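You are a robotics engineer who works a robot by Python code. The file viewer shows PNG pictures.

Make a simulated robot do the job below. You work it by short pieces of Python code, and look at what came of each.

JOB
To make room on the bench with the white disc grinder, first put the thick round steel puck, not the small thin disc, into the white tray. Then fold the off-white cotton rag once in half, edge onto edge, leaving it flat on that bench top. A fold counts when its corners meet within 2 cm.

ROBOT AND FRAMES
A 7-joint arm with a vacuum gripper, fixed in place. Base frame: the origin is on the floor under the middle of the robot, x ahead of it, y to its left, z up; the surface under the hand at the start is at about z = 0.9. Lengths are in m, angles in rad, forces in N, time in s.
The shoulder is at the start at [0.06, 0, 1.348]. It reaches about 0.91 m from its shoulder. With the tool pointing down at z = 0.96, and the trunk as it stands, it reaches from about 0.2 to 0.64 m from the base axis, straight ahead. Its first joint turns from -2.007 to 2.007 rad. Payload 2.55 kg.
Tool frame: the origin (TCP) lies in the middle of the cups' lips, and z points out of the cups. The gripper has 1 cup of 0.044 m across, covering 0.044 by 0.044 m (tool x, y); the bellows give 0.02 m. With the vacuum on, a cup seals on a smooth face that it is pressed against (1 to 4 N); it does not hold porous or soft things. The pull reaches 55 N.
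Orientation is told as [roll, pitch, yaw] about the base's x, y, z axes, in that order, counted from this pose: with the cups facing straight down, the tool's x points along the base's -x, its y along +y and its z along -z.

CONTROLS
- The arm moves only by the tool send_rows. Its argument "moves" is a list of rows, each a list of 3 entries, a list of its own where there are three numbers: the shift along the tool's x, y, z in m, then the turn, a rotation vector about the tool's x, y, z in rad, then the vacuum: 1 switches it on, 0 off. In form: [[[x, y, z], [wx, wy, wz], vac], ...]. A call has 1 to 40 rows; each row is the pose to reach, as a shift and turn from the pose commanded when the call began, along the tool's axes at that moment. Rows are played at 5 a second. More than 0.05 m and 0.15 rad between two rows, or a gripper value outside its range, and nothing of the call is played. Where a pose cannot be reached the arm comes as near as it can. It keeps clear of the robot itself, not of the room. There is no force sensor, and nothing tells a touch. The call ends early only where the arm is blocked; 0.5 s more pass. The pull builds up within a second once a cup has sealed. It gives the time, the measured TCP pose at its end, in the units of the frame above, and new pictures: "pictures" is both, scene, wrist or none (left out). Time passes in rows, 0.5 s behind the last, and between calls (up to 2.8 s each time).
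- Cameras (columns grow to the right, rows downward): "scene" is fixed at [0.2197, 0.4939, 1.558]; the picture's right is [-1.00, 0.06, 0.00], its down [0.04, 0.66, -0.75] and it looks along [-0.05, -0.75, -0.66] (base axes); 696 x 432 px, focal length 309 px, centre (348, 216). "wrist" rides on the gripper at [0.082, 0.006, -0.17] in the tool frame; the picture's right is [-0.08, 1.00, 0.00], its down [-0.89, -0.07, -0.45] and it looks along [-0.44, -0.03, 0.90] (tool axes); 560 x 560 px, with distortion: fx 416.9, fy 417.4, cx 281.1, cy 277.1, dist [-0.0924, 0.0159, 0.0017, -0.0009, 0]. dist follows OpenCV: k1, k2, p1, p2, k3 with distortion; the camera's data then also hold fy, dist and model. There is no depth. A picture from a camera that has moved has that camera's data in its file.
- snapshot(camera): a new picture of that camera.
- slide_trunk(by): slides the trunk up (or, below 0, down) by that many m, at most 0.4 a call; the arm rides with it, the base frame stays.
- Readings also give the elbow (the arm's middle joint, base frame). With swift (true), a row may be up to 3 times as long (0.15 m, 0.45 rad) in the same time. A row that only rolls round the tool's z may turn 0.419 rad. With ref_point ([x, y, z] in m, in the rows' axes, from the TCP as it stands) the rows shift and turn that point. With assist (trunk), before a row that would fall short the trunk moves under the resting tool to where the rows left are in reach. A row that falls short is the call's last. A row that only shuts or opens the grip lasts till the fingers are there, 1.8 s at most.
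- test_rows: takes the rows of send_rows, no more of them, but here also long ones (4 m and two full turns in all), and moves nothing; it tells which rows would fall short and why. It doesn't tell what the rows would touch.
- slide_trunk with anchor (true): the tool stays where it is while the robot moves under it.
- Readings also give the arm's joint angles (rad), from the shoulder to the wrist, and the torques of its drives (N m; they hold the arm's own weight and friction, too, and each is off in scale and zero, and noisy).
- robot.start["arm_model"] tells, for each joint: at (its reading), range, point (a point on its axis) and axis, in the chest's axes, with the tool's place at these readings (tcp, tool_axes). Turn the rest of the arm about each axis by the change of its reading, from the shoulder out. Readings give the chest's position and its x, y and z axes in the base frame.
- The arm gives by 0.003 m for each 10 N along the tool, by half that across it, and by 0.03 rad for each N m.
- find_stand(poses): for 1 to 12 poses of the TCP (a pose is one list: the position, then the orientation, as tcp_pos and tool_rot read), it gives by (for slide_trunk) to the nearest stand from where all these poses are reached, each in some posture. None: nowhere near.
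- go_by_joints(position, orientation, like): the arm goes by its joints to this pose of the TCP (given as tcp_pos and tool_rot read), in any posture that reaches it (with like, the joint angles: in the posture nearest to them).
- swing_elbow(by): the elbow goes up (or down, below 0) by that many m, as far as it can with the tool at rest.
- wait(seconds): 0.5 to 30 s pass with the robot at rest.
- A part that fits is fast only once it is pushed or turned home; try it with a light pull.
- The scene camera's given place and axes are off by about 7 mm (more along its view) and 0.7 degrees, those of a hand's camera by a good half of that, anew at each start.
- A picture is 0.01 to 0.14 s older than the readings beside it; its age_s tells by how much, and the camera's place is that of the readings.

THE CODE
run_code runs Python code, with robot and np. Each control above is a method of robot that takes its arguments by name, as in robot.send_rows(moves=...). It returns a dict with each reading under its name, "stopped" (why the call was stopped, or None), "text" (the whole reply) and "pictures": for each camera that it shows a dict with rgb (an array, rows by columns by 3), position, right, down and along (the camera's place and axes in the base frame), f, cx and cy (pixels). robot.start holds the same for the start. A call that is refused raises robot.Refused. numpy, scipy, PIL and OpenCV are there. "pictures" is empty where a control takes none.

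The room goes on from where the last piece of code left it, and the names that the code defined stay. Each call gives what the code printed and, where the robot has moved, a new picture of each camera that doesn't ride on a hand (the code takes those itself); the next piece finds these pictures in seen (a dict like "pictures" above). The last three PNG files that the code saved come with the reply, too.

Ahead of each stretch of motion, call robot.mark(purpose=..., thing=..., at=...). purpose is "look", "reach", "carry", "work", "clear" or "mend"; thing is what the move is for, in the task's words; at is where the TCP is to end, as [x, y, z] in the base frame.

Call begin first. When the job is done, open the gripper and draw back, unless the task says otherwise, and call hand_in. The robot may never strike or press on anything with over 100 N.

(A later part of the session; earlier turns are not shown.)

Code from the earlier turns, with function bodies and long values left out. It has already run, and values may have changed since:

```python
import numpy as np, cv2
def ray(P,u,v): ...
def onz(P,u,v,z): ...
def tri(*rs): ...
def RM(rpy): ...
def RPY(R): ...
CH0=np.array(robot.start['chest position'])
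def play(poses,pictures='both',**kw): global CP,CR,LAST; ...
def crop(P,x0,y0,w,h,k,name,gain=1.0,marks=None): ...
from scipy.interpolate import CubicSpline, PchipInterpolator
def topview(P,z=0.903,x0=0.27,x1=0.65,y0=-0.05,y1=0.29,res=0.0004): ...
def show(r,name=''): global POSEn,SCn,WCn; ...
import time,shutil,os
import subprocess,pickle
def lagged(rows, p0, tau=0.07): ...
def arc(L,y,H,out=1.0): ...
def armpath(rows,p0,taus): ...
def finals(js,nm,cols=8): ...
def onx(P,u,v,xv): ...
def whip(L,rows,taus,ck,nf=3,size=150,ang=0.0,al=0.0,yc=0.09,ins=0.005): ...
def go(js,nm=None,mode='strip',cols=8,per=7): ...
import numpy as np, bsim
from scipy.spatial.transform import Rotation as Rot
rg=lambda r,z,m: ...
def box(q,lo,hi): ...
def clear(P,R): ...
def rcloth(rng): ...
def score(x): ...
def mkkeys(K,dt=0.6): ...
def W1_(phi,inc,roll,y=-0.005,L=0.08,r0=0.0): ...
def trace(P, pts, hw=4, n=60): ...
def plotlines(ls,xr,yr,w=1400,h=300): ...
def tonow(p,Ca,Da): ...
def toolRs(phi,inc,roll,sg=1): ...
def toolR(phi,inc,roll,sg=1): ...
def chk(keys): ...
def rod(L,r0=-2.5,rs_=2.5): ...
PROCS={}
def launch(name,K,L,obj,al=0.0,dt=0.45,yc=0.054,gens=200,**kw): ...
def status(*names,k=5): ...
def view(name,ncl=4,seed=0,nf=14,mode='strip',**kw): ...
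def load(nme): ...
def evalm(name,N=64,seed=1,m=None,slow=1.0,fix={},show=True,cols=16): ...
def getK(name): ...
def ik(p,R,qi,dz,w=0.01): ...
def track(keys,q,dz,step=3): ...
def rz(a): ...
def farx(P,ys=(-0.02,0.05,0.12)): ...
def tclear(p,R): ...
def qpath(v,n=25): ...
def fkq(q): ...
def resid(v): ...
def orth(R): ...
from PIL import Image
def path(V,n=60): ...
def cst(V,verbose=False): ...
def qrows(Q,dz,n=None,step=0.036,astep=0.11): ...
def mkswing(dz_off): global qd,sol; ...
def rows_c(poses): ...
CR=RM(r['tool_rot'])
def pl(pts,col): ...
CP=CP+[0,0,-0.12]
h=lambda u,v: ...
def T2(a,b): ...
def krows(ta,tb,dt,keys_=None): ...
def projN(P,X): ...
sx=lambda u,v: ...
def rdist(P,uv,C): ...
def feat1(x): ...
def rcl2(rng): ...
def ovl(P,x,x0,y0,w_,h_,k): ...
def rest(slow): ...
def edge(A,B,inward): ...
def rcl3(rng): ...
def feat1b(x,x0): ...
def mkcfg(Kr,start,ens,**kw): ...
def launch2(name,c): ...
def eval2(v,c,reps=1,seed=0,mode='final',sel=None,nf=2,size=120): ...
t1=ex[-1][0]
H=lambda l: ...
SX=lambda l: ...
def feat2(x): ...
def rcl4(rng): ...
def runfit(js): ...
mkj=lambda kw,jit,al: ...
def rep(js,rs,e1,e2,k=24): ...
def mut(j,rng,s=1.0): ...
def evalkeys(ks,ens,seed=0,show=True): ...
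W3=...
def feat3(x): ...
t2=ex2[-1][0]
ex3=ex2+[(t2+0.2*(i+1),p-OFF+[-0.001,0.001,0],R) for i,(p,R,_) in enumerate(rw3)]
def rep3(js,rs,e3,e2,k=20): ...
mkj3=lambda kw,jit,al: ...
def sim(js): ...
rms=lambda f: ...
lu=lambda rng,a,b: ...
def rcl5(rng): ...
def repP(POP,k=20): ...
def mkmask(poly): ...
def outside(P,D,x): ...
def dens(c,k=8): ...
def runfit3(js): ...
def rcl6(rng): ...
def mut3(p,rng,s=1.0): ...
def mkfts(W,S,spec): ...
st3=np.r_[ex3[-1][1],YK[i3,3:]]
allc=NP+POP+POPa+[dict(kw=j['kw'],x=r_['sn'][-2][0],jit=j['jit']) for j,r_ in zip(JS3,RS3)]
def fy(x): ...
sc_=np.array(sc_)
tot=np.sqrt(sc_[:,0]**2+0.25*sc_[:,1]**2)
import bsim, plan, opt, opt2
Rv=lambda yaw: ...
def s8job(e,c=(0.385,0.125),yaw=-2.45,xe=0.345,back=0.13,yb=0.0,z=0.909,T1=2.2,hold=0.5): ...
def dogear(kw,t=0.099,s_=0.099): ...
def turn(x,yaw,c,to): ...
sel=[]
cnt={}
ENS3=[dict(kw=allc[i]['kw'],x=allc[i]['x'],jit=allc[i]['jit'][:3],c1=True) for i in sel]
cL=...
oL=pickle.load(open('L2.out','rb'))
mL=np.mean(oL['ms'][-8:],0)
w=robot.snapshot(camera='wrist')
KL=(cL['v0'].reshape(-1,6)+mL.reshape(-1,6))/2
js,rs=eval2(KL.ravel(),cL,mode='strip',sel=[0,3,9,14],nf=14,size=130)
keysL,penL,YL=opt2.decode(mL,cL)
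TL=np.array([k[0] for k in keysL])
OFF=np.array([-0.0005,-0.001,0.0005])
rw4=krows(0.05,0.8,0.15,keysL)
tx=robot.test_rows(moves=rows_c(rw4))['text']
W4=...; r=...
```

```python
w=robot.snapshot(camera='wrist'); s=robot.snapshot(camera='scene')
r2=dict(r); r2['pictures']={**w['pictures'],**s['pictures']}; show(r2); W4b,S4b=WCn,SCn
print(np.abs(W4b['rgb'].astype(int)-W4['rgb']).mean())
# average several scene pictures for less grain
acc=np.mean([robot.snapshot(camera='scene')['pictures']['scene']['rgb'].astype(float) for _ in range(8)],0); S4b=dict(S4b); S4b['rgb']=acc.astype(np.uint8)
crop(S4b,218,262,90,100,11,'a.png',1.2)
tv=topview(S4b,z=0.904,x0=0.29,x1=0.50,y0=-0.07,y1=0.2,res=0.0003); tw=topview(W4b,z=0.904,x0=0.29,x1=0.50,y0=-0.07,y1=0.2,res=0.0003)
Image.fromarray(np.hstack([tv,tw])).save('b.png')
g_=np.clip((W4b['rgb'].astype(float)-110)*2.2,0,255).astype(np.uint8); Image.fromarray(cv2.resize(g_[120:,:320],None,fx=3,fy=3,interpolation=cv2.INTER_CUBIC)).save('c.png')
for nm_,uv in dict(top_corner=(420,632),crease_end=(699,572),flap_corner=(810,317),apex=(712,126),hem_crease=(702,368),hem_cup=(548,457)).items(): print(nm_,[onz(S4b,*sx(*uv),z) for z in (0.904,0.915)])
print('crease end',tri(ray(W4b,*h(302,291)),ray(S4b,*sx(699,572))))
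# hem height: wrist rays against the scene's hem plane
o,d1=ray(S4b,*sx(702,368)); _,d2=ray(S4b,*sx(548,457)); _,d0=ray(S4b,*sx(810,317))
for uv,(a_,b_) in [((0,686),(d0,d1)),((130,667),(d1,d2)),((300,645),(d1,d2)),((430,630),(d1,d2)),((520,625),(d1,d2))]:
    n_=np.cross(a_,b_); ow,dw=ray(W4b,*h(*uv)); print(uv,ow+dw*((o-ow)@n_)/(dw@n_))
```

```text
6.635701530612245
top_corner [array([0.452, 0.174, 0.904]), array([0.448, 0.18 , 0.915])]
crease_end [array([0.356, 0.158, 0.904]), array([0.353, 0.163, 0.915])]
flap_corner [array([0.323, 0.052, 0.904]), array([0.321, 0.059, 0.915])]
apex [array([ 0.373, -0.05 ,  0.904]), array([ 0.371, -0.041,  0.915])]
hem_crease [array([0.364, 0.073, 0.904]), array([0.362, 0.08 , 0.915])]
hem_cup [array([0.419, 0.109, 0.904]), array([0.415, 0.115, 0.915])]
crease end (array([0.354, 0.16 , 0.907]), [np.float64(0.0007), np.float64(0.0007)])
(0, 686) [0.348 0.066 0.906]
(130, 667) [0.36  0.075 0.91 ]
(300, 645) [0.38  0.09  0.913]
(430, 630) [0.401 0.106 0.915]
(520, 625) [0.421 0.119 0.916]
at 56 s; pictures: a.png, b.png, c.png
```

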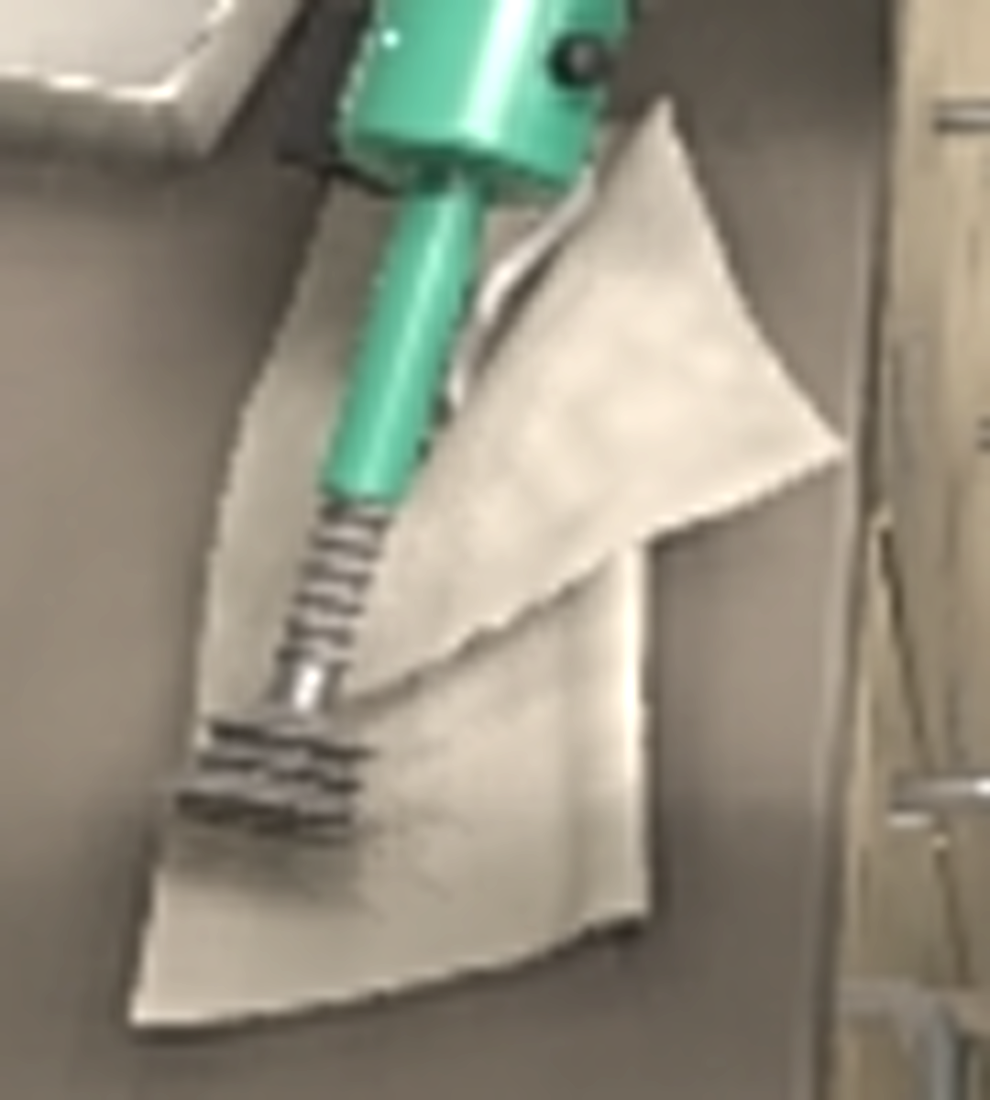

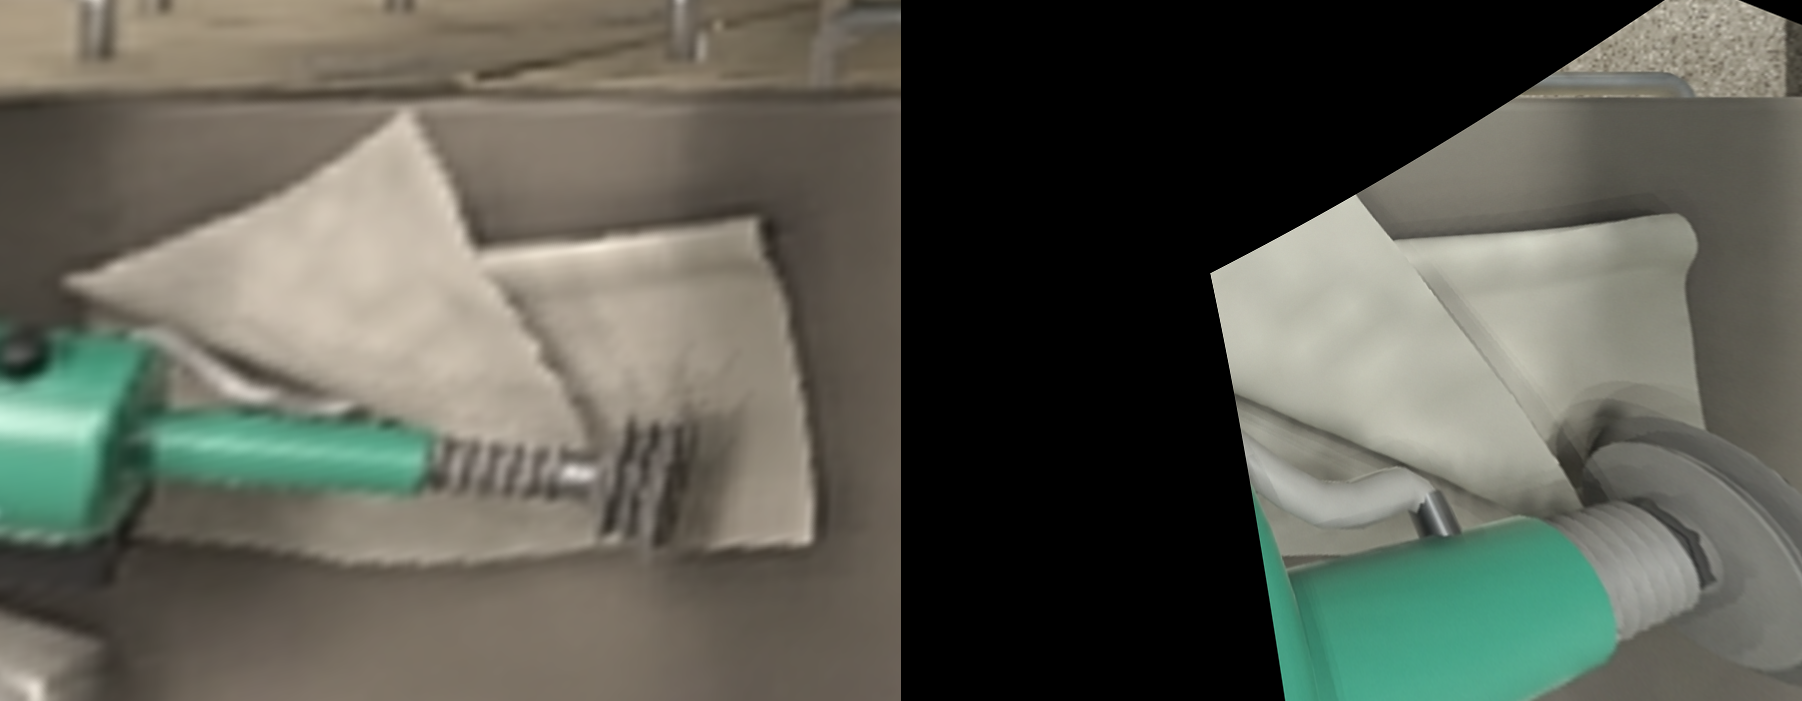

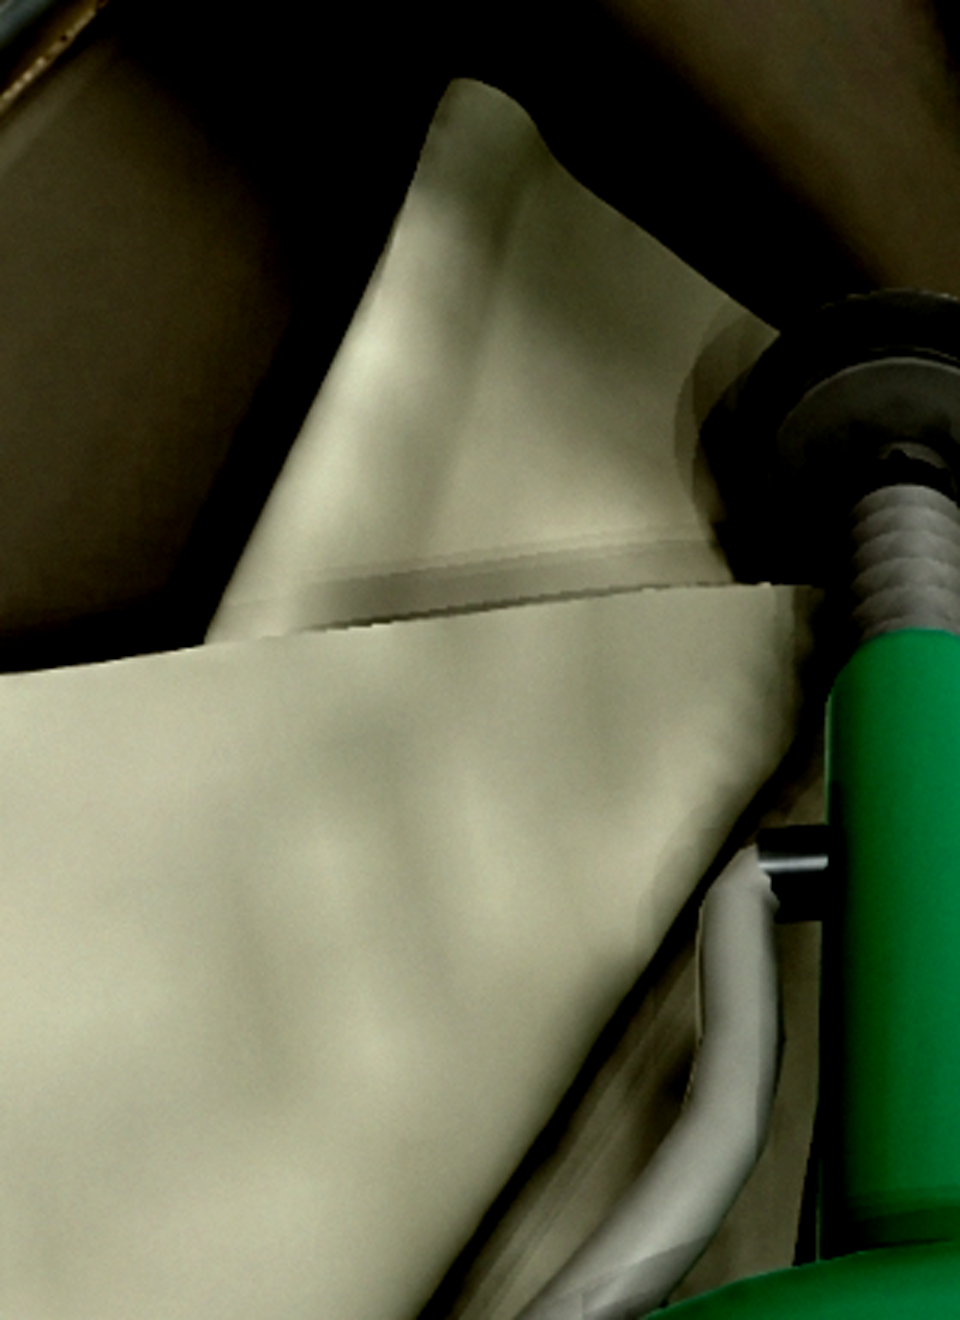

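```python
t3=ex3[-1][0]
ex4=ex3+[(t3+0.2*(i+1),p-OFF+[0,0.001,0],R) for i,(p,R,_) in enumerate(rw4)]; ex4.append((ex4[-1][0]+0.4,ex4[-1][1],ex4[-1][2]))
def feat4(x):
    return np.r_[np.linalg.norm(x[0,0]-[0.323,0.052,0.903]),np.linalg.norm(x[0,-1]-[0.452,0.174,0.904]),np.linalg.norm(x[-1,0]-[0.452,-0.039,0.902])*0.5,np.linalg.norm(x[-1,-1]-[0.452,0.160,0.902])*0.5,
      [np.linalg.norm(dens(x[0])-p,axis=1).min() for p in ([0.36,0.075,0.91],[0.401,0.106,0.915],[0.421,0.119,0.916])],np.linalg.norm(dens(x[:,-1])-[0.354,0.16,0.905],axis=1).min(),rdist(S4b,SX([(712,126),(752,230)]),dens(x[:,0])),abs(x[...,2].max()-0.918)]
rng=np.random.default_rng(51); js=[]
for n_ in (15,17,19,21):
    for i in range(16):
        k=rcl5(rng); k.update(n=n_,flip=int(rng.choice([0,2,3])),c=rng.uniform(0.008,0.016),ks=lu(rng,1.5,5),shear=lu(rng,0.25,1),rad=rng.uniform(0.0008,0.0015),warp=float(rng.choice([0,1])),mut=rng.uniform(1.4,2.2),mub=rng.uniform(0.3,0.6)); jit=opt.rj(rng)*0.5
        js.append(dict(L=0.066+jit[3],al=0,yc=0.054,keys=[(t,p+jit[:3],R) for t,p,R in ex4],kw=k,nf=52,sig=14,jit=jit))
t0=time.time(); rs=sim(js); print(time.time()-t0); T4=ex4[-1][0]+0.1; kk=[int(np.floor((t+0.05)/T4*50)) for t in (t1,t2,t3)]
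P4=[]
for j,r_ in zip(js,rs):
    sn=[np.nan_to_num(a[0]) for a in r_['sn']]; e=np.array([rms(feat1b(sn[kk[0]],sn[0])),rms(feat2(sn[kk[1]])),rms(feat3(sn[kk[2]])),rms(feat4(sn[-2]))]); P4.append(dict(kw=j['kw'],jit=j['jit'],x=sn[-2],e=e,E=np.sqrt(e**2@[0.1,0.15,0.25,0.5])))
def rep4(P4,k=16):
    P4.sort(key=lambda p:p['E'])
    for p in P4[:k]: print((p['e']*1e3).round(1),{k:round(float(v),4) for k,v in p['kw'].items() if k not in('parts','seed','damp','mus')})
    ims=[np.vstack([ovl(S4b,p['x'],218,262,100,100,3.5),cv2.resize(bsim.draw(p['kw'],p['x'],None,350,(0.39,0.06,0.91),0.26),None,fx=1,fy=1)]) for p in P4[:5]]
    Image.fromarray(np.hstack(ims)).save('a.png')
rep4(P4)
```

```text
178.89688324928284
[4.1 8.4 9.8 9.7] {'n': 15.0, 'flip': 3.0, 'c': 0.0133, 'rad': 0.0015, 'mub': 0.4794, 'mut': 2.03, 'muc': 0.4359, 'shear': 0.4563, 'ks': 1.8962, 'warp': 1.0}
[ 3.3 10.5 13.2 10.9] {'n': 19.0, 'flip': 3.0, 'c': 0.0137, 'rad': 0.0011, 'mub': 0.4106, 'mut': 1.638, 'muc': 0.7805, 'shear': 0.5261, 'ks': 4.3923, 'warp': 1.0}
[ 4.5 13.1 14.9  9. ] {'n': 21.0, 'flip': 3.0, 'c': 0.0145, 'rad': 0.0012, 'mub': 0.4273, 'mut': 1.6054, 'muc': 0.312, 'shear': 0.3073, 'ks': 1.5119, 'warp': 1.0}
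[ 2.8 11.9 13.7 11.7] {'n': 21.0, 'flip': 3.0, 'c': 0.0148, 'rad': 0.0013, 'mub': 0.5175, 'mut': 1.606, 'muc': 0.4684, 'shear': 0.3367, 'ks': 1.9921, 'warp': 0.0}
[ 3.8 17.1 14.8  9. ] {'n': 19.0, 'flip': 2.0, 'c': 0.0126, 'rad': 0.0014, 'mub': 0.5297, 'mut': 2.057, 'muc': 0.4019, 'shear': 0.4885, 'ks': 1.9181, 'warp': 1.0}
[ 4.9 13.3 13.9 11.6] {'n': 21.0, 'flip': 0.0, 'c': 0.0089, 'rad': 0.0014, 'mub': 0.5027, 'mut': 1.8402, 'muc': 0.7914, 'shear': 0.324, 'ks': 4.8847, 'warp': 0.0}
[ 4.1 14.2 14.  12.2] {'n': 19.0, 'flip': 3.0, 'c': 0.0123, 'rad': 0.0013, 'mub': 0.528, 'mut': 2.1473, 'muc': 0.3936, 'shear': 0.6859, 'ks': 2.2451, 'warp': 0.0}
[ 5.  14.8 12.2 14.5] {'n': 19.0, 'flip': 0.0, 'c': 0.0111, 'rad': 0.0012, 'mub': 0.4823, 'mut': 2.1787, 'muc': 0.6923, 'shear': 0.4529, 'ks': 2.2319, 'warp': 0.0}
[ 5.2 17.9 17.2 11.4] {'n': 19.0, 'flip': 3.0, 'c': 0.0102, 'rad': 0.0014, 'mub': 0.5877, 'mut': 2.1077, 'muc': 0.4251, 'shear': 0.2739, 'ks': 1.6086, 'warp': 1.0}
[ 5.7 16.6 13.5 15.4] {'n': 19.0, 'flip': 2.0, 'c': 0.0096, 'rad': 0.0011, 'mub': 0.4974, 'mut': 1.8091, 'muc': 0.3406, 'shear': 0.2824, 'ks': 1.5251, 'warp': 0.0}
[ 4.1 11.5 17.3 15.1] {'n': 21.0, 'flip': 2.0, 'c': 0.0155, 'rad': 0.0015, 'mub': 0.4841, 'mut': 1.6216, 'muc': 0.4464, 'shear': 0.4178, 'ks': 2.9897, 'warp': 1.0}
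[ 4.1  9.7  9.6 18.7] {'n': 17.0, 'flip': 0.0, 'c': 0.0152, 'rad': 0.0014, 'mub': 0.5354, 'mut': 2.1611, 'muc': 0.6759, 'shear': 0.3205, 'ks': 1.8897, 'warp': 1.0}
[ 5.2 17.2 16.3 14.4] {'n': 21.0, 'flip': 2.0, 'c': 0.0094, 'rad': 0.001, 'mub': 0.5738, 'mut': 1.4107, 'muc': 0.311, 'shear': 0.2988, 'ks': 2.0096, 'warp': 0.0}
[ 3.1 12.2 14.4 17.3] {'n': 17.0, 'flip': 3.0, 'c': 0.0158, 'rad': 0.0012, 'mub': 0.4164, 'mut': 1.9994, 'muc': 0.5482, 'shear': 0.4305, 'ks': 1.9339, 'warp': 0.0}
[ 5.2 16.9 15.5 15.6] {'n': 17.0, 'flip': 3.0, 'c': 0.0109, 'rad': 0.0011, 'mub': 0.5792, 'mut': 1.9824, 'muc': 0.7786, 'shear': 0.7706, 'ks': 2.3385, 'warp': 1.0}
[ 3.9 17.6 17.2 14.9] {'n': 15.0, 'flip': 0.0, 'c': 0.0132, 'rad': 0.001, 'mub': 0.5589, 'mut': 1.4937, 'muc': 0.7132, 'shear': 0.3558, 'ks': 2.4953, 'warp': 0.0}
at 56 s; pictures: a.png
```

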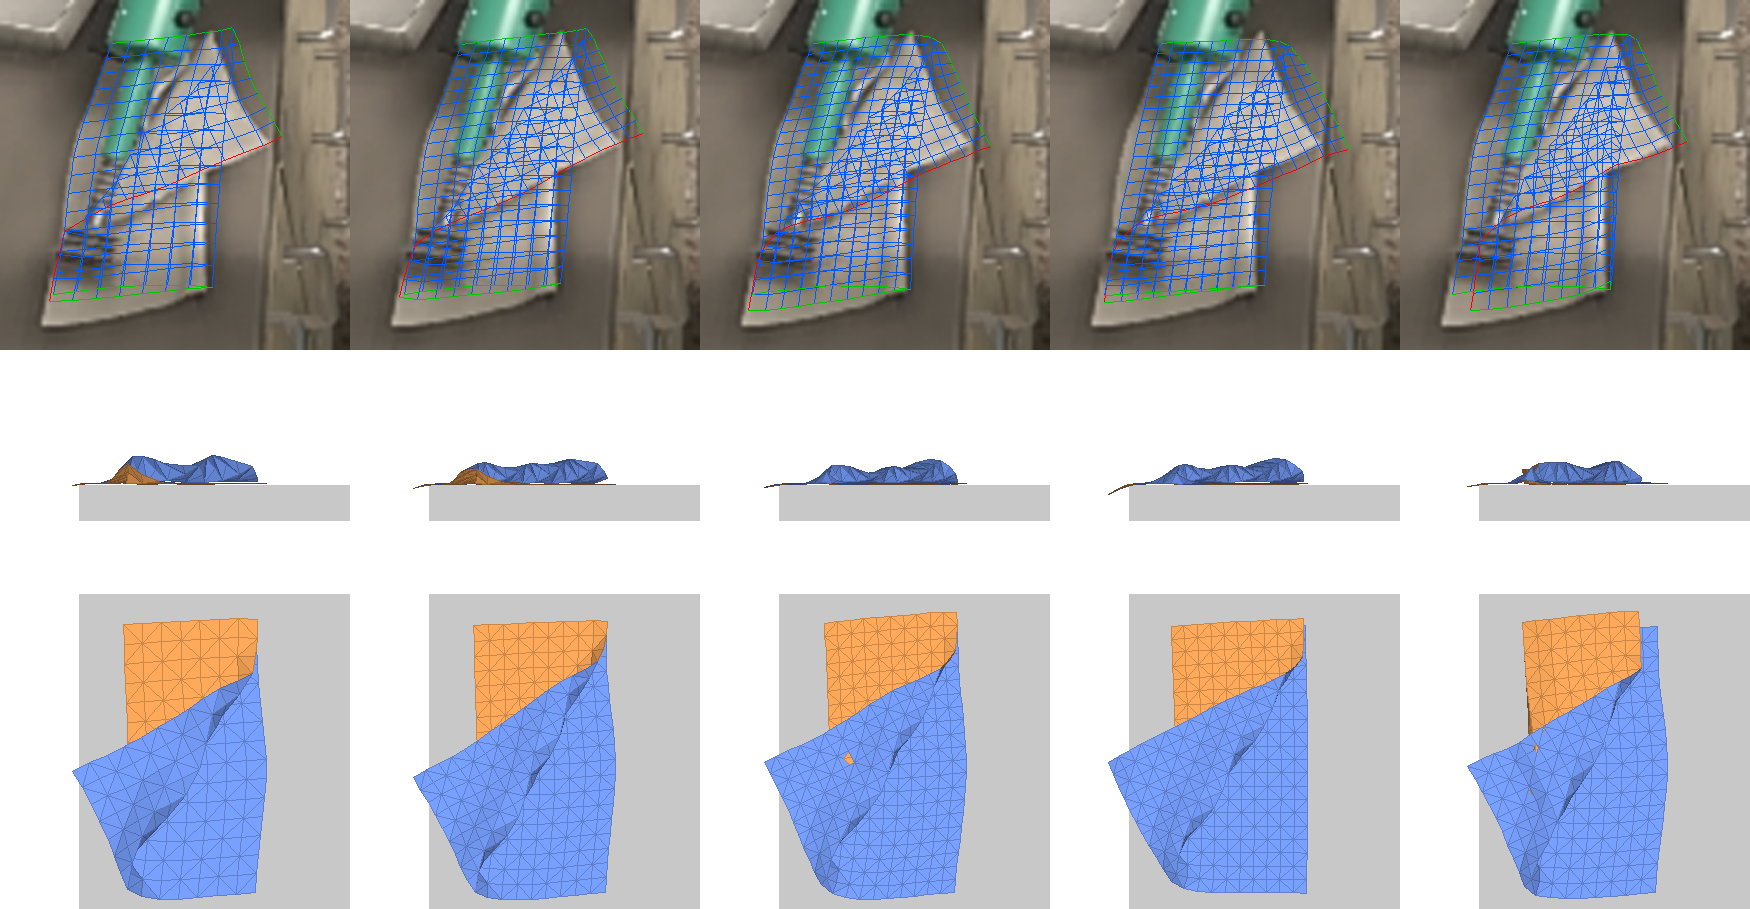

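```python
def shifted(p,xc,yc=0.052):
    x=p['x'].copy(); d=np.r_[xc-x[0,0,0]-0.002,yc-x[0,0,1],0]; return x+d
far_tool=[(0,np.array([0.2,0.05,0.7]),plan.toolR(0.3,0,0)),(0.6,np.array([0.2,0.05,0.7]),plan.toolR(0.3,0,0))]
def settle(ps,xc):
    rs=sim([dict(x=shifted(p,xc),kw=dict(p['kw'],damp=25),keys=far_tool,nf=2) for p in ps]); return [dict(kw=p['kw'],x=r_['x'],jit=np.zeros(3)) for p,r_ in zip(ps,rs)]
EN5=settle(P4[:12],0.280)
for e in EN5: x=e['x']; print(x[0,0],x[-1,0],x[0,-1],x[-1,-1])
st5=[0.290,0.055,0.830,0.35,-0.15,0.5]
K5=[[0.293,0.055,0.862,0.35,-0.15,1.3],[0.290,0.055,0.895,0.33,-0.12,2.0],[0.305,0.052,0.925,0.3,0.0,2.9],[0.335,0.04,0.94,0.3,0.15,3.2],[0.37,0.005,0.94,0.3,0.3,3.0],[0.388,-0.015,0.93,0.3,0.35,1.8],[0.41,-0.025,0.927,0.3,0.35,0.8]]
c5=mkcfg(K5,st5,EN5,T=4.5); js,rs=eval2(c5['v0'],c5,mode='strip',nf=14,size=130,sel=range(8)); print([r_['gaps'][[0,2],:2].ravel() for r_ in rs])
```

```text
[0.309 0.049 0.864] [ 0.413 -0.038  0.901] [0.415 0.165 0.903] [0.414 0.16  0.901]
[0.308 0.05  0.861] [ 0.421 -0.033  0.901] [0.422 0.168 0.905] [0.421 0.164 0.901]
[0.307 0.053 0.86 ] [ 0.419 -0.045  0.901] [0.421 0.164 0.902] [0.421 0.153 0.901]
[0.307 0.052 0.859] [ 0.425 -0.045  0.901] [0.423 0.159 0.903] [0.425 0.154 0.901]
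[0.311 0.053 0.858] [ 0.417 -0.041  0.901] [0.405 0.168 0.901] [0.419 0.156 0.901]
[0.31  0.049 0.86 ] [ 0.42  -0.044  0.901] [0.423 0.155 0.901] [0.423 0.155 0.904]
[0.311 0.05  0.859] [ 0.423 -0.041  0.901] [0.424 0.157 0.901] [0.423 0.157 0.903]
[0.304 0.066 0.839] [ 0.402 -0.033  0.901] [0.405 0.167 0.904] [0.406 0.166 0.901]
[0.315 0.045 0.807] [ 0.353 -0.04   0.901] [0.345 0.157 0.903] [0.37  0.157 0.901]
[0.312 0.049 0.848] [ 0.415 -0.05   0.901] [0.418 0.146 0.903] [0.418 0.149 0.901]
[0.309 0.051 0.853] [ 0.43  -0.039  0.901] [0.413 0.166 0.902] [0.433 0.158 0.901]
[0.289 0.046 0.874] [ 0.423 -0.016  0.901] [0.409 0.181 0.925] [0.424 0.181 0.901]
s 25
pen 0.0039 T 4.15 cost 0.0561 corners ok 0.375 zmax 0.915
[array([0.7, 0.1, 0.1, 0.2]), array([-9.7,  9.6,  0.2,  0.4]), array([1. , 0.3, 0.1, 0.5]), array([ 0. , -0.5,  0. , -0.5]), array([-10.6,   9.4,  -1.4,   1.2]), array([-11. ,   9.3,  -0. ,   0. ]), array([-11.1,   9.1,   0. ,  -0. ]), array([ 2.4, -0.5, -4. , -2.2])]
at 56 s; pictures: a.png, b.png
```

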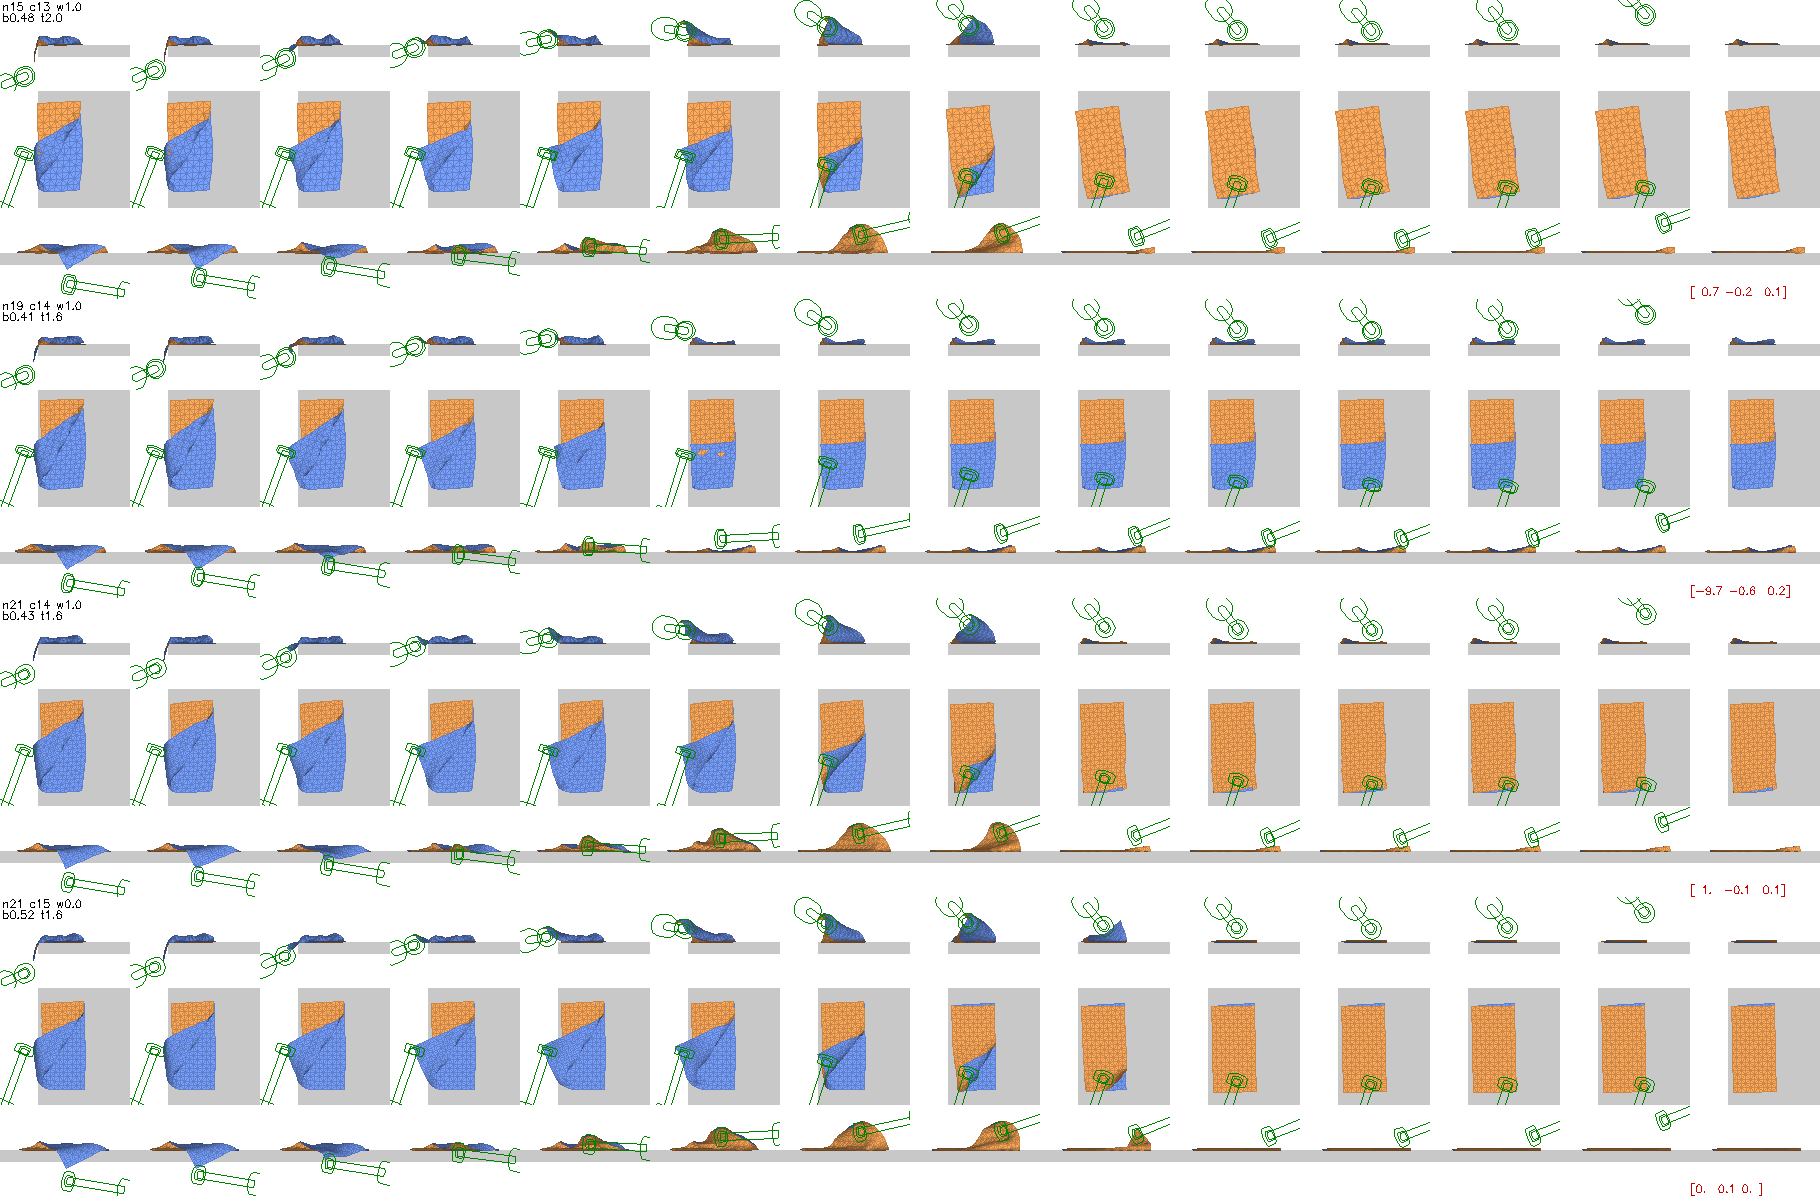

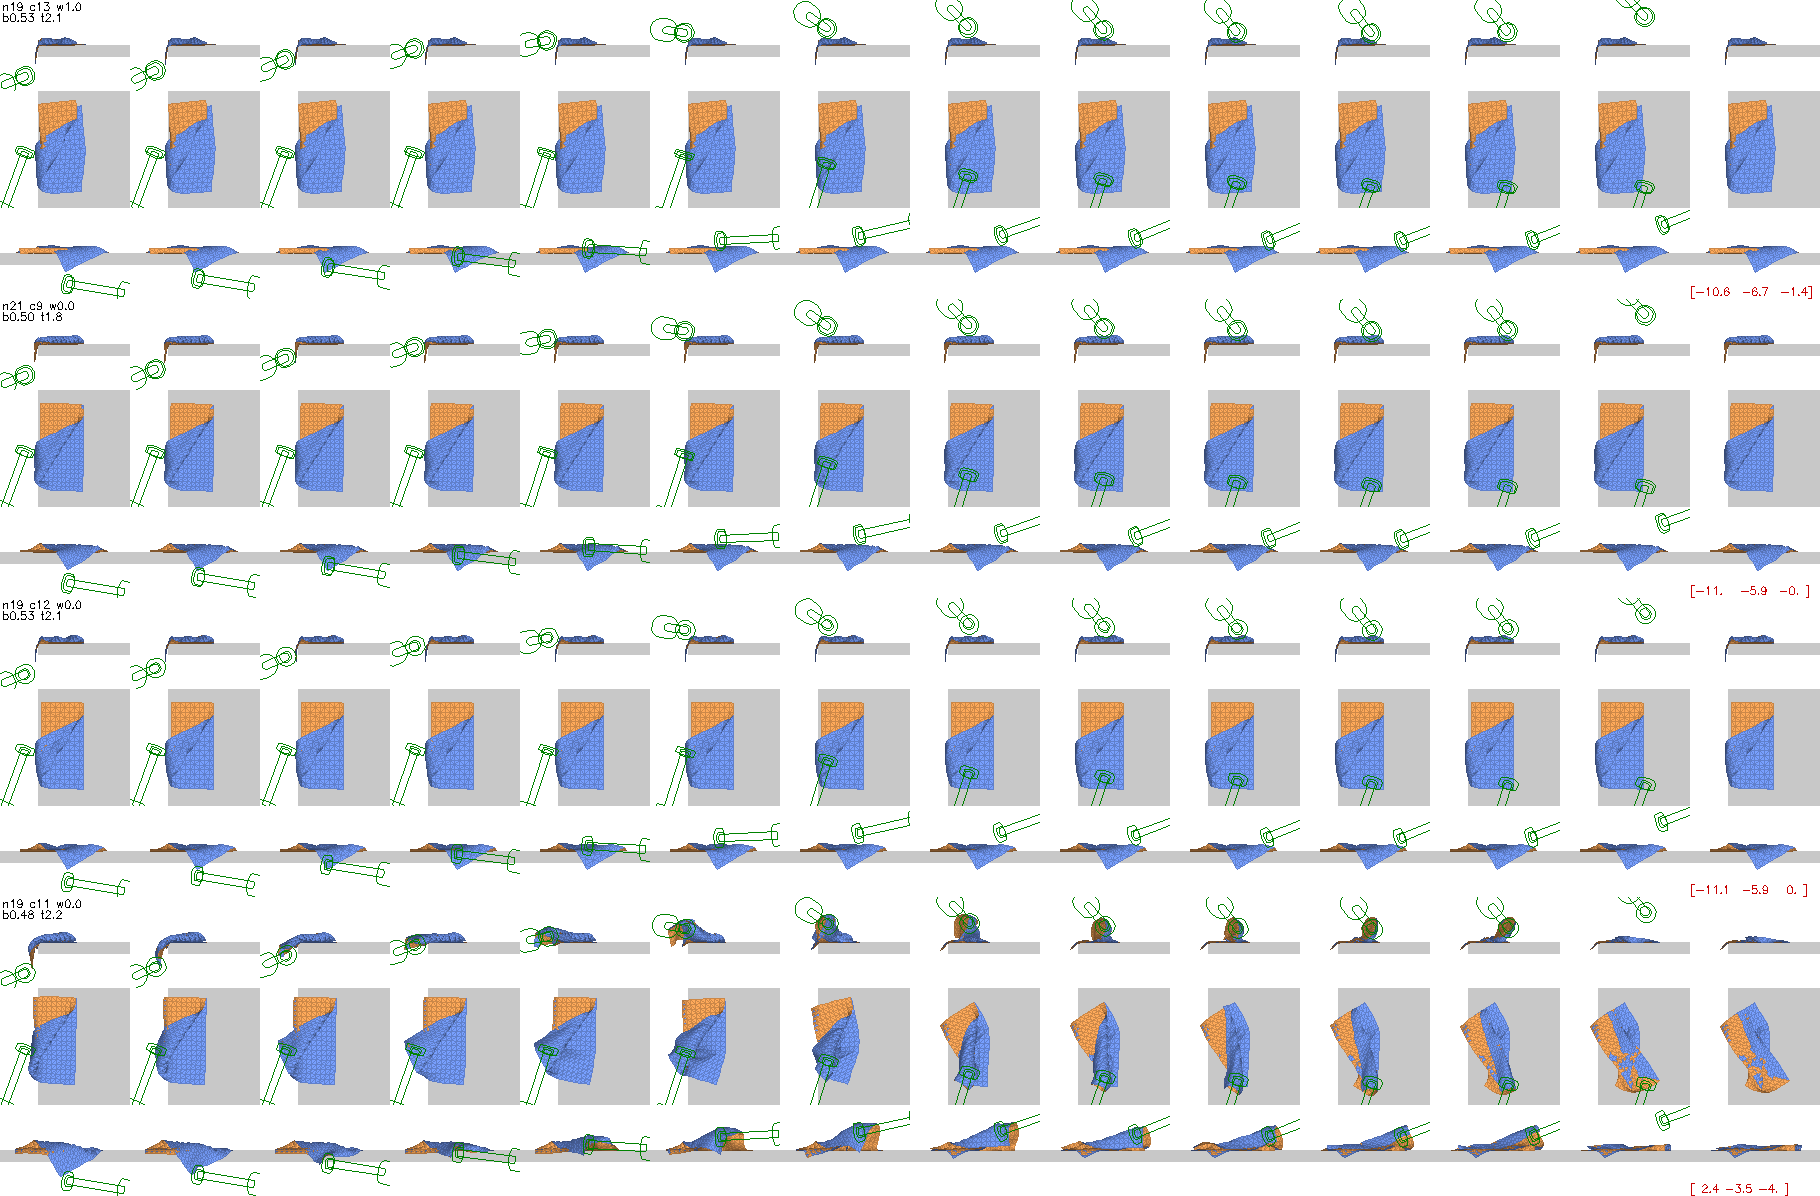

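```python
EN5=[e for e in EN5 if e['x'][0,0,2]>0.845 and e['x'][0,-1,2]<0.91]; EN5b=[e for e in settle(P4[:7],0.287)]; EE=EN5+EN5b; print(len(EE),[e['x'][0,0].round(3) for e in EN5b])
tail=[[0.337,0.04,0.94,0.3,0.15,3.3],[0.37,0.008,0.94,0.3,0.3,3.0],[0.388,-0.01,0.93,0.3,0.35,1.8],[0.41,-0.02,0.927,0.3,0.35,0.8]]
var=dict(
a=([0.310,0.057,0.828,0.35,-0.15,0.1],[[0.308,0.057,0.849,0.35,-0.15,0.9],[0.294,0.057,0.868,0.33,-0.15,1.8],[0.292,0.057,0.897,0.32,-0.1,2.4],[0.306,0.054,0.922,0.3,0.0,3.2]]),
b=([0.310,0.057,0.828,0.35,-0.15,0.1],[[0.308,0.057,0.849,0.35,-0.15,0.7],[0.294,0.057,0.868,0.33,-0.15,1.4],[0.294,0.057,0.897,0.32,-0.1,2.2],[0.306,0.054,0.920,0.3,0.0,3.4]]),
c=([0.310,0.060,0.828,0.35,-0.15,-0.1],[[0.308,0.060,0.849,0.35,-0.15,0.9],[0.294,0.060,0.868,0.33,-0.15,2.0],[0.294,0.060,0.897,0.32,-0.1,3.0],[0.306,0.056,0.920,0.3,0.0,3.8]]))
ims=[]
for k_,(s0,Kh) in var.items():
    c5=mkcfg(Kh+tail,s0,EE,T=5.0); print(k_); js,rs=eval2(c5['v0'],c5); ims.append(np.array(Image.open('a.png')))
Image.fromarray(np.vstack(ims)).save('a.png')
```

```text
16 [array([0.308, 0.05 , 0.869]), array([0.305, 0.052, 0.869]), array([0.304, 0.053, 0.869]), array([0.304, 0.052, 0.868]), array([0.309, 0.053, 0.866]), array([0.31 , 0.051, 0.866]), array([0.308, 0.052, 0.867])]
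a
s 38
pen 0.0043 T 4.55 cost 0.0148 corners ok 0.8125 zmax 0.911
b
s 36
pen 0.0045 T 4.7 cost 0.0342 corners ok 0.1875 zmax 0.912
c
s 38
pen 0.0052 T 5.1 cost 0.0252 corners ok 0.4375 zmax 0.912
at 56 s; pictures: a.png
```

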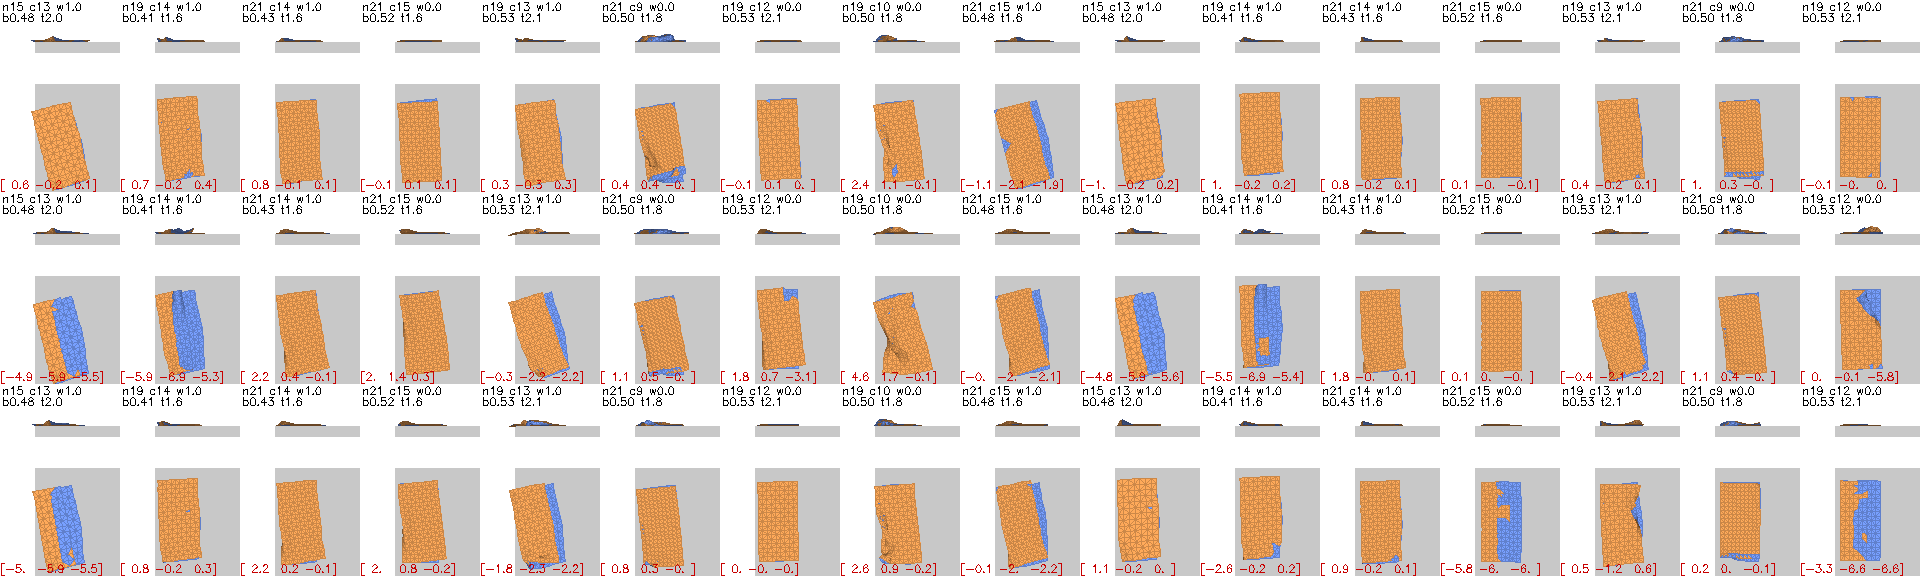

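```python
EE=settle(P4[:8],0.289)+settle(P4[:8],0.295); print([e['x'][0,0].round(3) for e in EE])
tail=[[0.337,0.04,0.94,0.3,0.15,3.0],[0.372,0.010,0.94,0.3,0.3,2.7],[0.392,-0.008,0.93,0.3,0.35,1.6],[0.415,-0.018,0.927,0.3,0.35,0.8]]
var=dict(
a=([0.308,0.057,0.835,0.35,-0.15,0.4],[[0.305,0.057,0.853,0.35,-0.15,0.9],[0.294,0.057,0.871,0.33,-0.15,1.7],[0.293,0.057,0.897,0.32,-0.1,2.3],[0.306,0.054,0.922,0.3,0.0,3.0]]),
b=([0.305,0.057,0.835,0.35,-0.15,0.5],[[0.303,0.057,0.855,0.35,-0.15,0.9],[0.295,0.057,0.873,0.33,-0.15,1.6],[0.294,0.057,0.897,0.32,-0.1,2.1],[0.306,0.054,0.922,0.3,0.0,2.7]]))
ims=[]
for k_,(s0,Kh) in var.items():
    c5=mkcfg(Kh+(tail if k_=='a' else [list(np.array(t_)-[0,0,0,0,0,0.2]) for t_ in tail]),s0,EE,T=5.0); print(k_); js,rs=eval2(c5['v0'],c5); ims.append(np.array(Image.open('a.png'))); print(np.array([r_['x'][...,0].min() for r_ in rs]))
Image.fromarray(np.vstack(ims)).save('a.png')
```

```text
[array([0.307, 0.051, 0.871]), array([0.304, 0.052, 0.872]), array([0.303, 0.053, 0.872]), array([0.303, 0.052, 0.871]), array([0.308, 0.053, 0.869]), array([0.309, 0.052, 0.869]), array([0.307, 0.052, 0.87 ]), array([0.305, 0.066, 0.869]), array([0.304, 0.052, 0.88 ]), array([0.303, 0.052, 0.879]), array([0.302, 0.052, 0.88 ]), array([0.302, 0.052, 0.879]), array([0.305, 0.053, 0.877]), array([0.307, 0.052, 0.876]), array([0.306, 0.052, 0.877]), array([0.308, 0.067, 0.873])]
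a
s 36
pen 0.0036 T 4.05 cost 0.0276 corners ok 0.5625 zmax 0.912
[0.322 0.332 0.332 0.334 0.328 0.333 0.334 0.312 0.331 0.312 0.33  0.311 0.334 0.338 0.339 0.315]
b
s 38
pen 0.0035 T 3.85 cost 0.027 corners ok 0.5625 zmax 0.912
[0.322 0.332 0.332 0.334 0.329 0.333 0.334 0.313 0.331 0.313 0.33  0.311 0.334 0.336 0.339 0.315]
at 56 s; pictures: a.png
```

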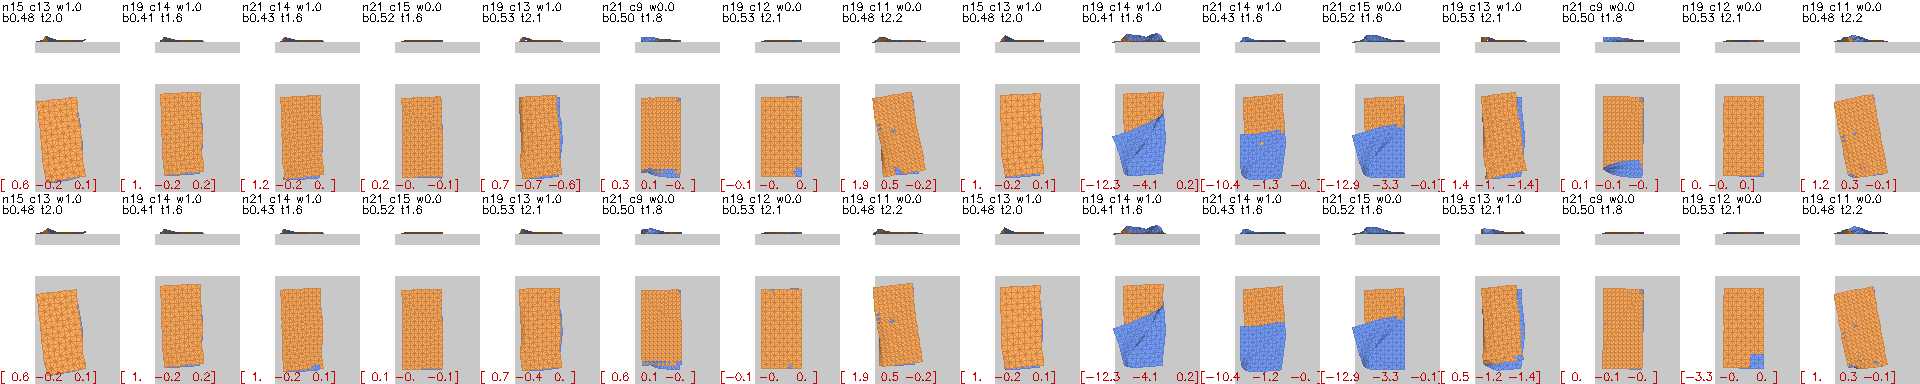

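```python
toolR=plan.toolR
def ypath(Ys,step=0.03,astep=0.115,ease=0.6,start=None):
    Ys=np.array(Ys,float); d=np.r_[0,np.cumsum([max(np.linalg.norm(b[:3]-a[:3])/step,Rot.from_matrix(toolR(*a[3:]).T@toolR(*b[3:])).magnitude()/astep,0.6) for a,b in zip(Ys[:-1],Ys[1:])])]
    f=PchipInterpolator(d,Ys); u=np.linspace(0,d[-1],300); Z=f(u); Rr=Rot.from_matrix(opt.toolRv(Z[:,3:]))
    L=np.r_[0,np.cumsum(np.maximum(np.maximum(np.linalg.norm(np.diff(Z[:,:3],axis=0),axis=1)/step,(Rr[:-1].inv()*Rr[1:]).magnitude()/astep),0.7*np.diff(u)))]
    n=max(2,int(np.ceil(L[-1]*(1+ease*0.35)))); t=np.arange(1,n+1)/n; t=(1-ease)*t+ease*(3*t*t-2*t**3); Z=f(np.interp(t*L[-1],L,u))
    return [(z[:3],toolR(*z[3:]),0) for z in Z],Z
Yc=np.r_[CP,YL[int(np.argmin(np.abs(TL-0.8))),3:]]; print(Yc,Rot.from_matrix(toolR(*Yc[3:]).T@CR).magnitude())
PV=[0.39,1.44,1.45]
rw5,Z5=ypath([Yc,[0.431,0.148,0.944,0.24,0.50,1.05],[0.438,0.09,0.950,0.33,1.05,1.3],[0.441,0.045,0.928,*PV]])
q=np.array(r['joint angles']); dzc=r['chest position'][2]-CH0[2]
for (p,R,_),z in zip(rw5,Z5): q,e=ik(p,R,q,dzc); print(z,q,round(e,4),round(tclear(p,R),3))
dn=[(np.array([0.441,0.045,zz]),toolR(*PV),0) for zz in (0.912,0.902,0.898)]; dr=[(np.array([xx,0.045,0.898]),toolR(*PV),0) for xx in (0.436,0.423,0.410,0.404)]
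for p,R,_ in dn[-1:]+dr[-1:]: q,e=ik(p,R,q,dzc); print(q,e)
print(robot.test_rows(moves=rows_c(rw5+dn+dr))['text'])
```

```text
[0.425 0.14  0.927 0.229 0.38  1.027] 1.2756480424541966e-16
[0.428 0.145 0.936 0.233 0.43  1.035] [ 0.301  0.876  0.031  2.159 -1.673 -1.148  2.19 ] 0.0 0.004
[0.431 0.148 0.944 0.24  0.501 1.05 ] [ 0.262  0.799  0.013  2.205 -1.66  -1.076  2.233] 0.0 0.013
[0.433 0.145 0.946 0.251 0.59  1.078] [ 0.23   0.733 -0.006  2.242 -1.664 -0.987  2.27 ] 0.0 0.016
[0.434 0.137 0.948 0.267 0.689 1.121] [ 0.203  0.667 -0.028  2.273 -1.696 -0.889  2.317] 0.0 0.019
[0.436 0.124 0.949 0.285 0.795 1.174] [ 0.181  0.608 -0.054  2.296 -1.763 -0.789  2.382] 0.0 0.022
[0.437 0.109 0.95  0.305 0.906 1.232] [ 0.157  0.561 -0.082  2.309 -1.869 -0.692  2.476] 0.0 0.024
[0.438 0.094 0.95  0.325 1.018 1.286] [ 0.125  0.528 -0.11   2.311 -2.018 -0.607  2.617] 0.0001 0.027
[0.439 0.081 0.949 0.342 1.129 1.332] [ 0.084  0.513 -0.135  2.301 -2.206 -0.54   2.804] 0.0001 0.027
[0.44  0.07  0.944 0.358 1.231 1.372] [ 0.045  0.532 -0.177  2.296 -2.409 -0.496  3.002] 0.0009 0.025
[0.44  0.059 0.938 0.372 1.32  1.406] [ 0.043  0.562 -0.223  2.326 -2.455 -0.451  3.002] 0.0582 0.02
[0.441 0.051 0.932 0.383 1.391 1.432] [ 0.044  0.571 -0.224  2.331 -2.492 -0.417  3.002] 0.1051 0.016
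[0.441 0.045 0.928 0.39  1.44  1.45 ] [ 0.045  0.579 -0.224  2.334 -2.517 -0.395  3.002] 0.1379 0.013
[ 0.024  0.668 -0.224  2.313 -2.497 -0.333  3.002] 0.10468123525590534
[ 0.006  0.613 -0.224  2.428 -2.481 -0.285  3.002] 0.07262666314624062
would fall short: row 10, 11, 12, 13, 14, 15, 16, 17, 18, 19 (row 10: joint 7 at its end (1 is at the shoulder); short by 0.011 m and 0.087 rad; another posture of the arm reaches the last pose; with assist the robot looks for a place from which the rows are in reach)
at 56 s; pictures: scene
```

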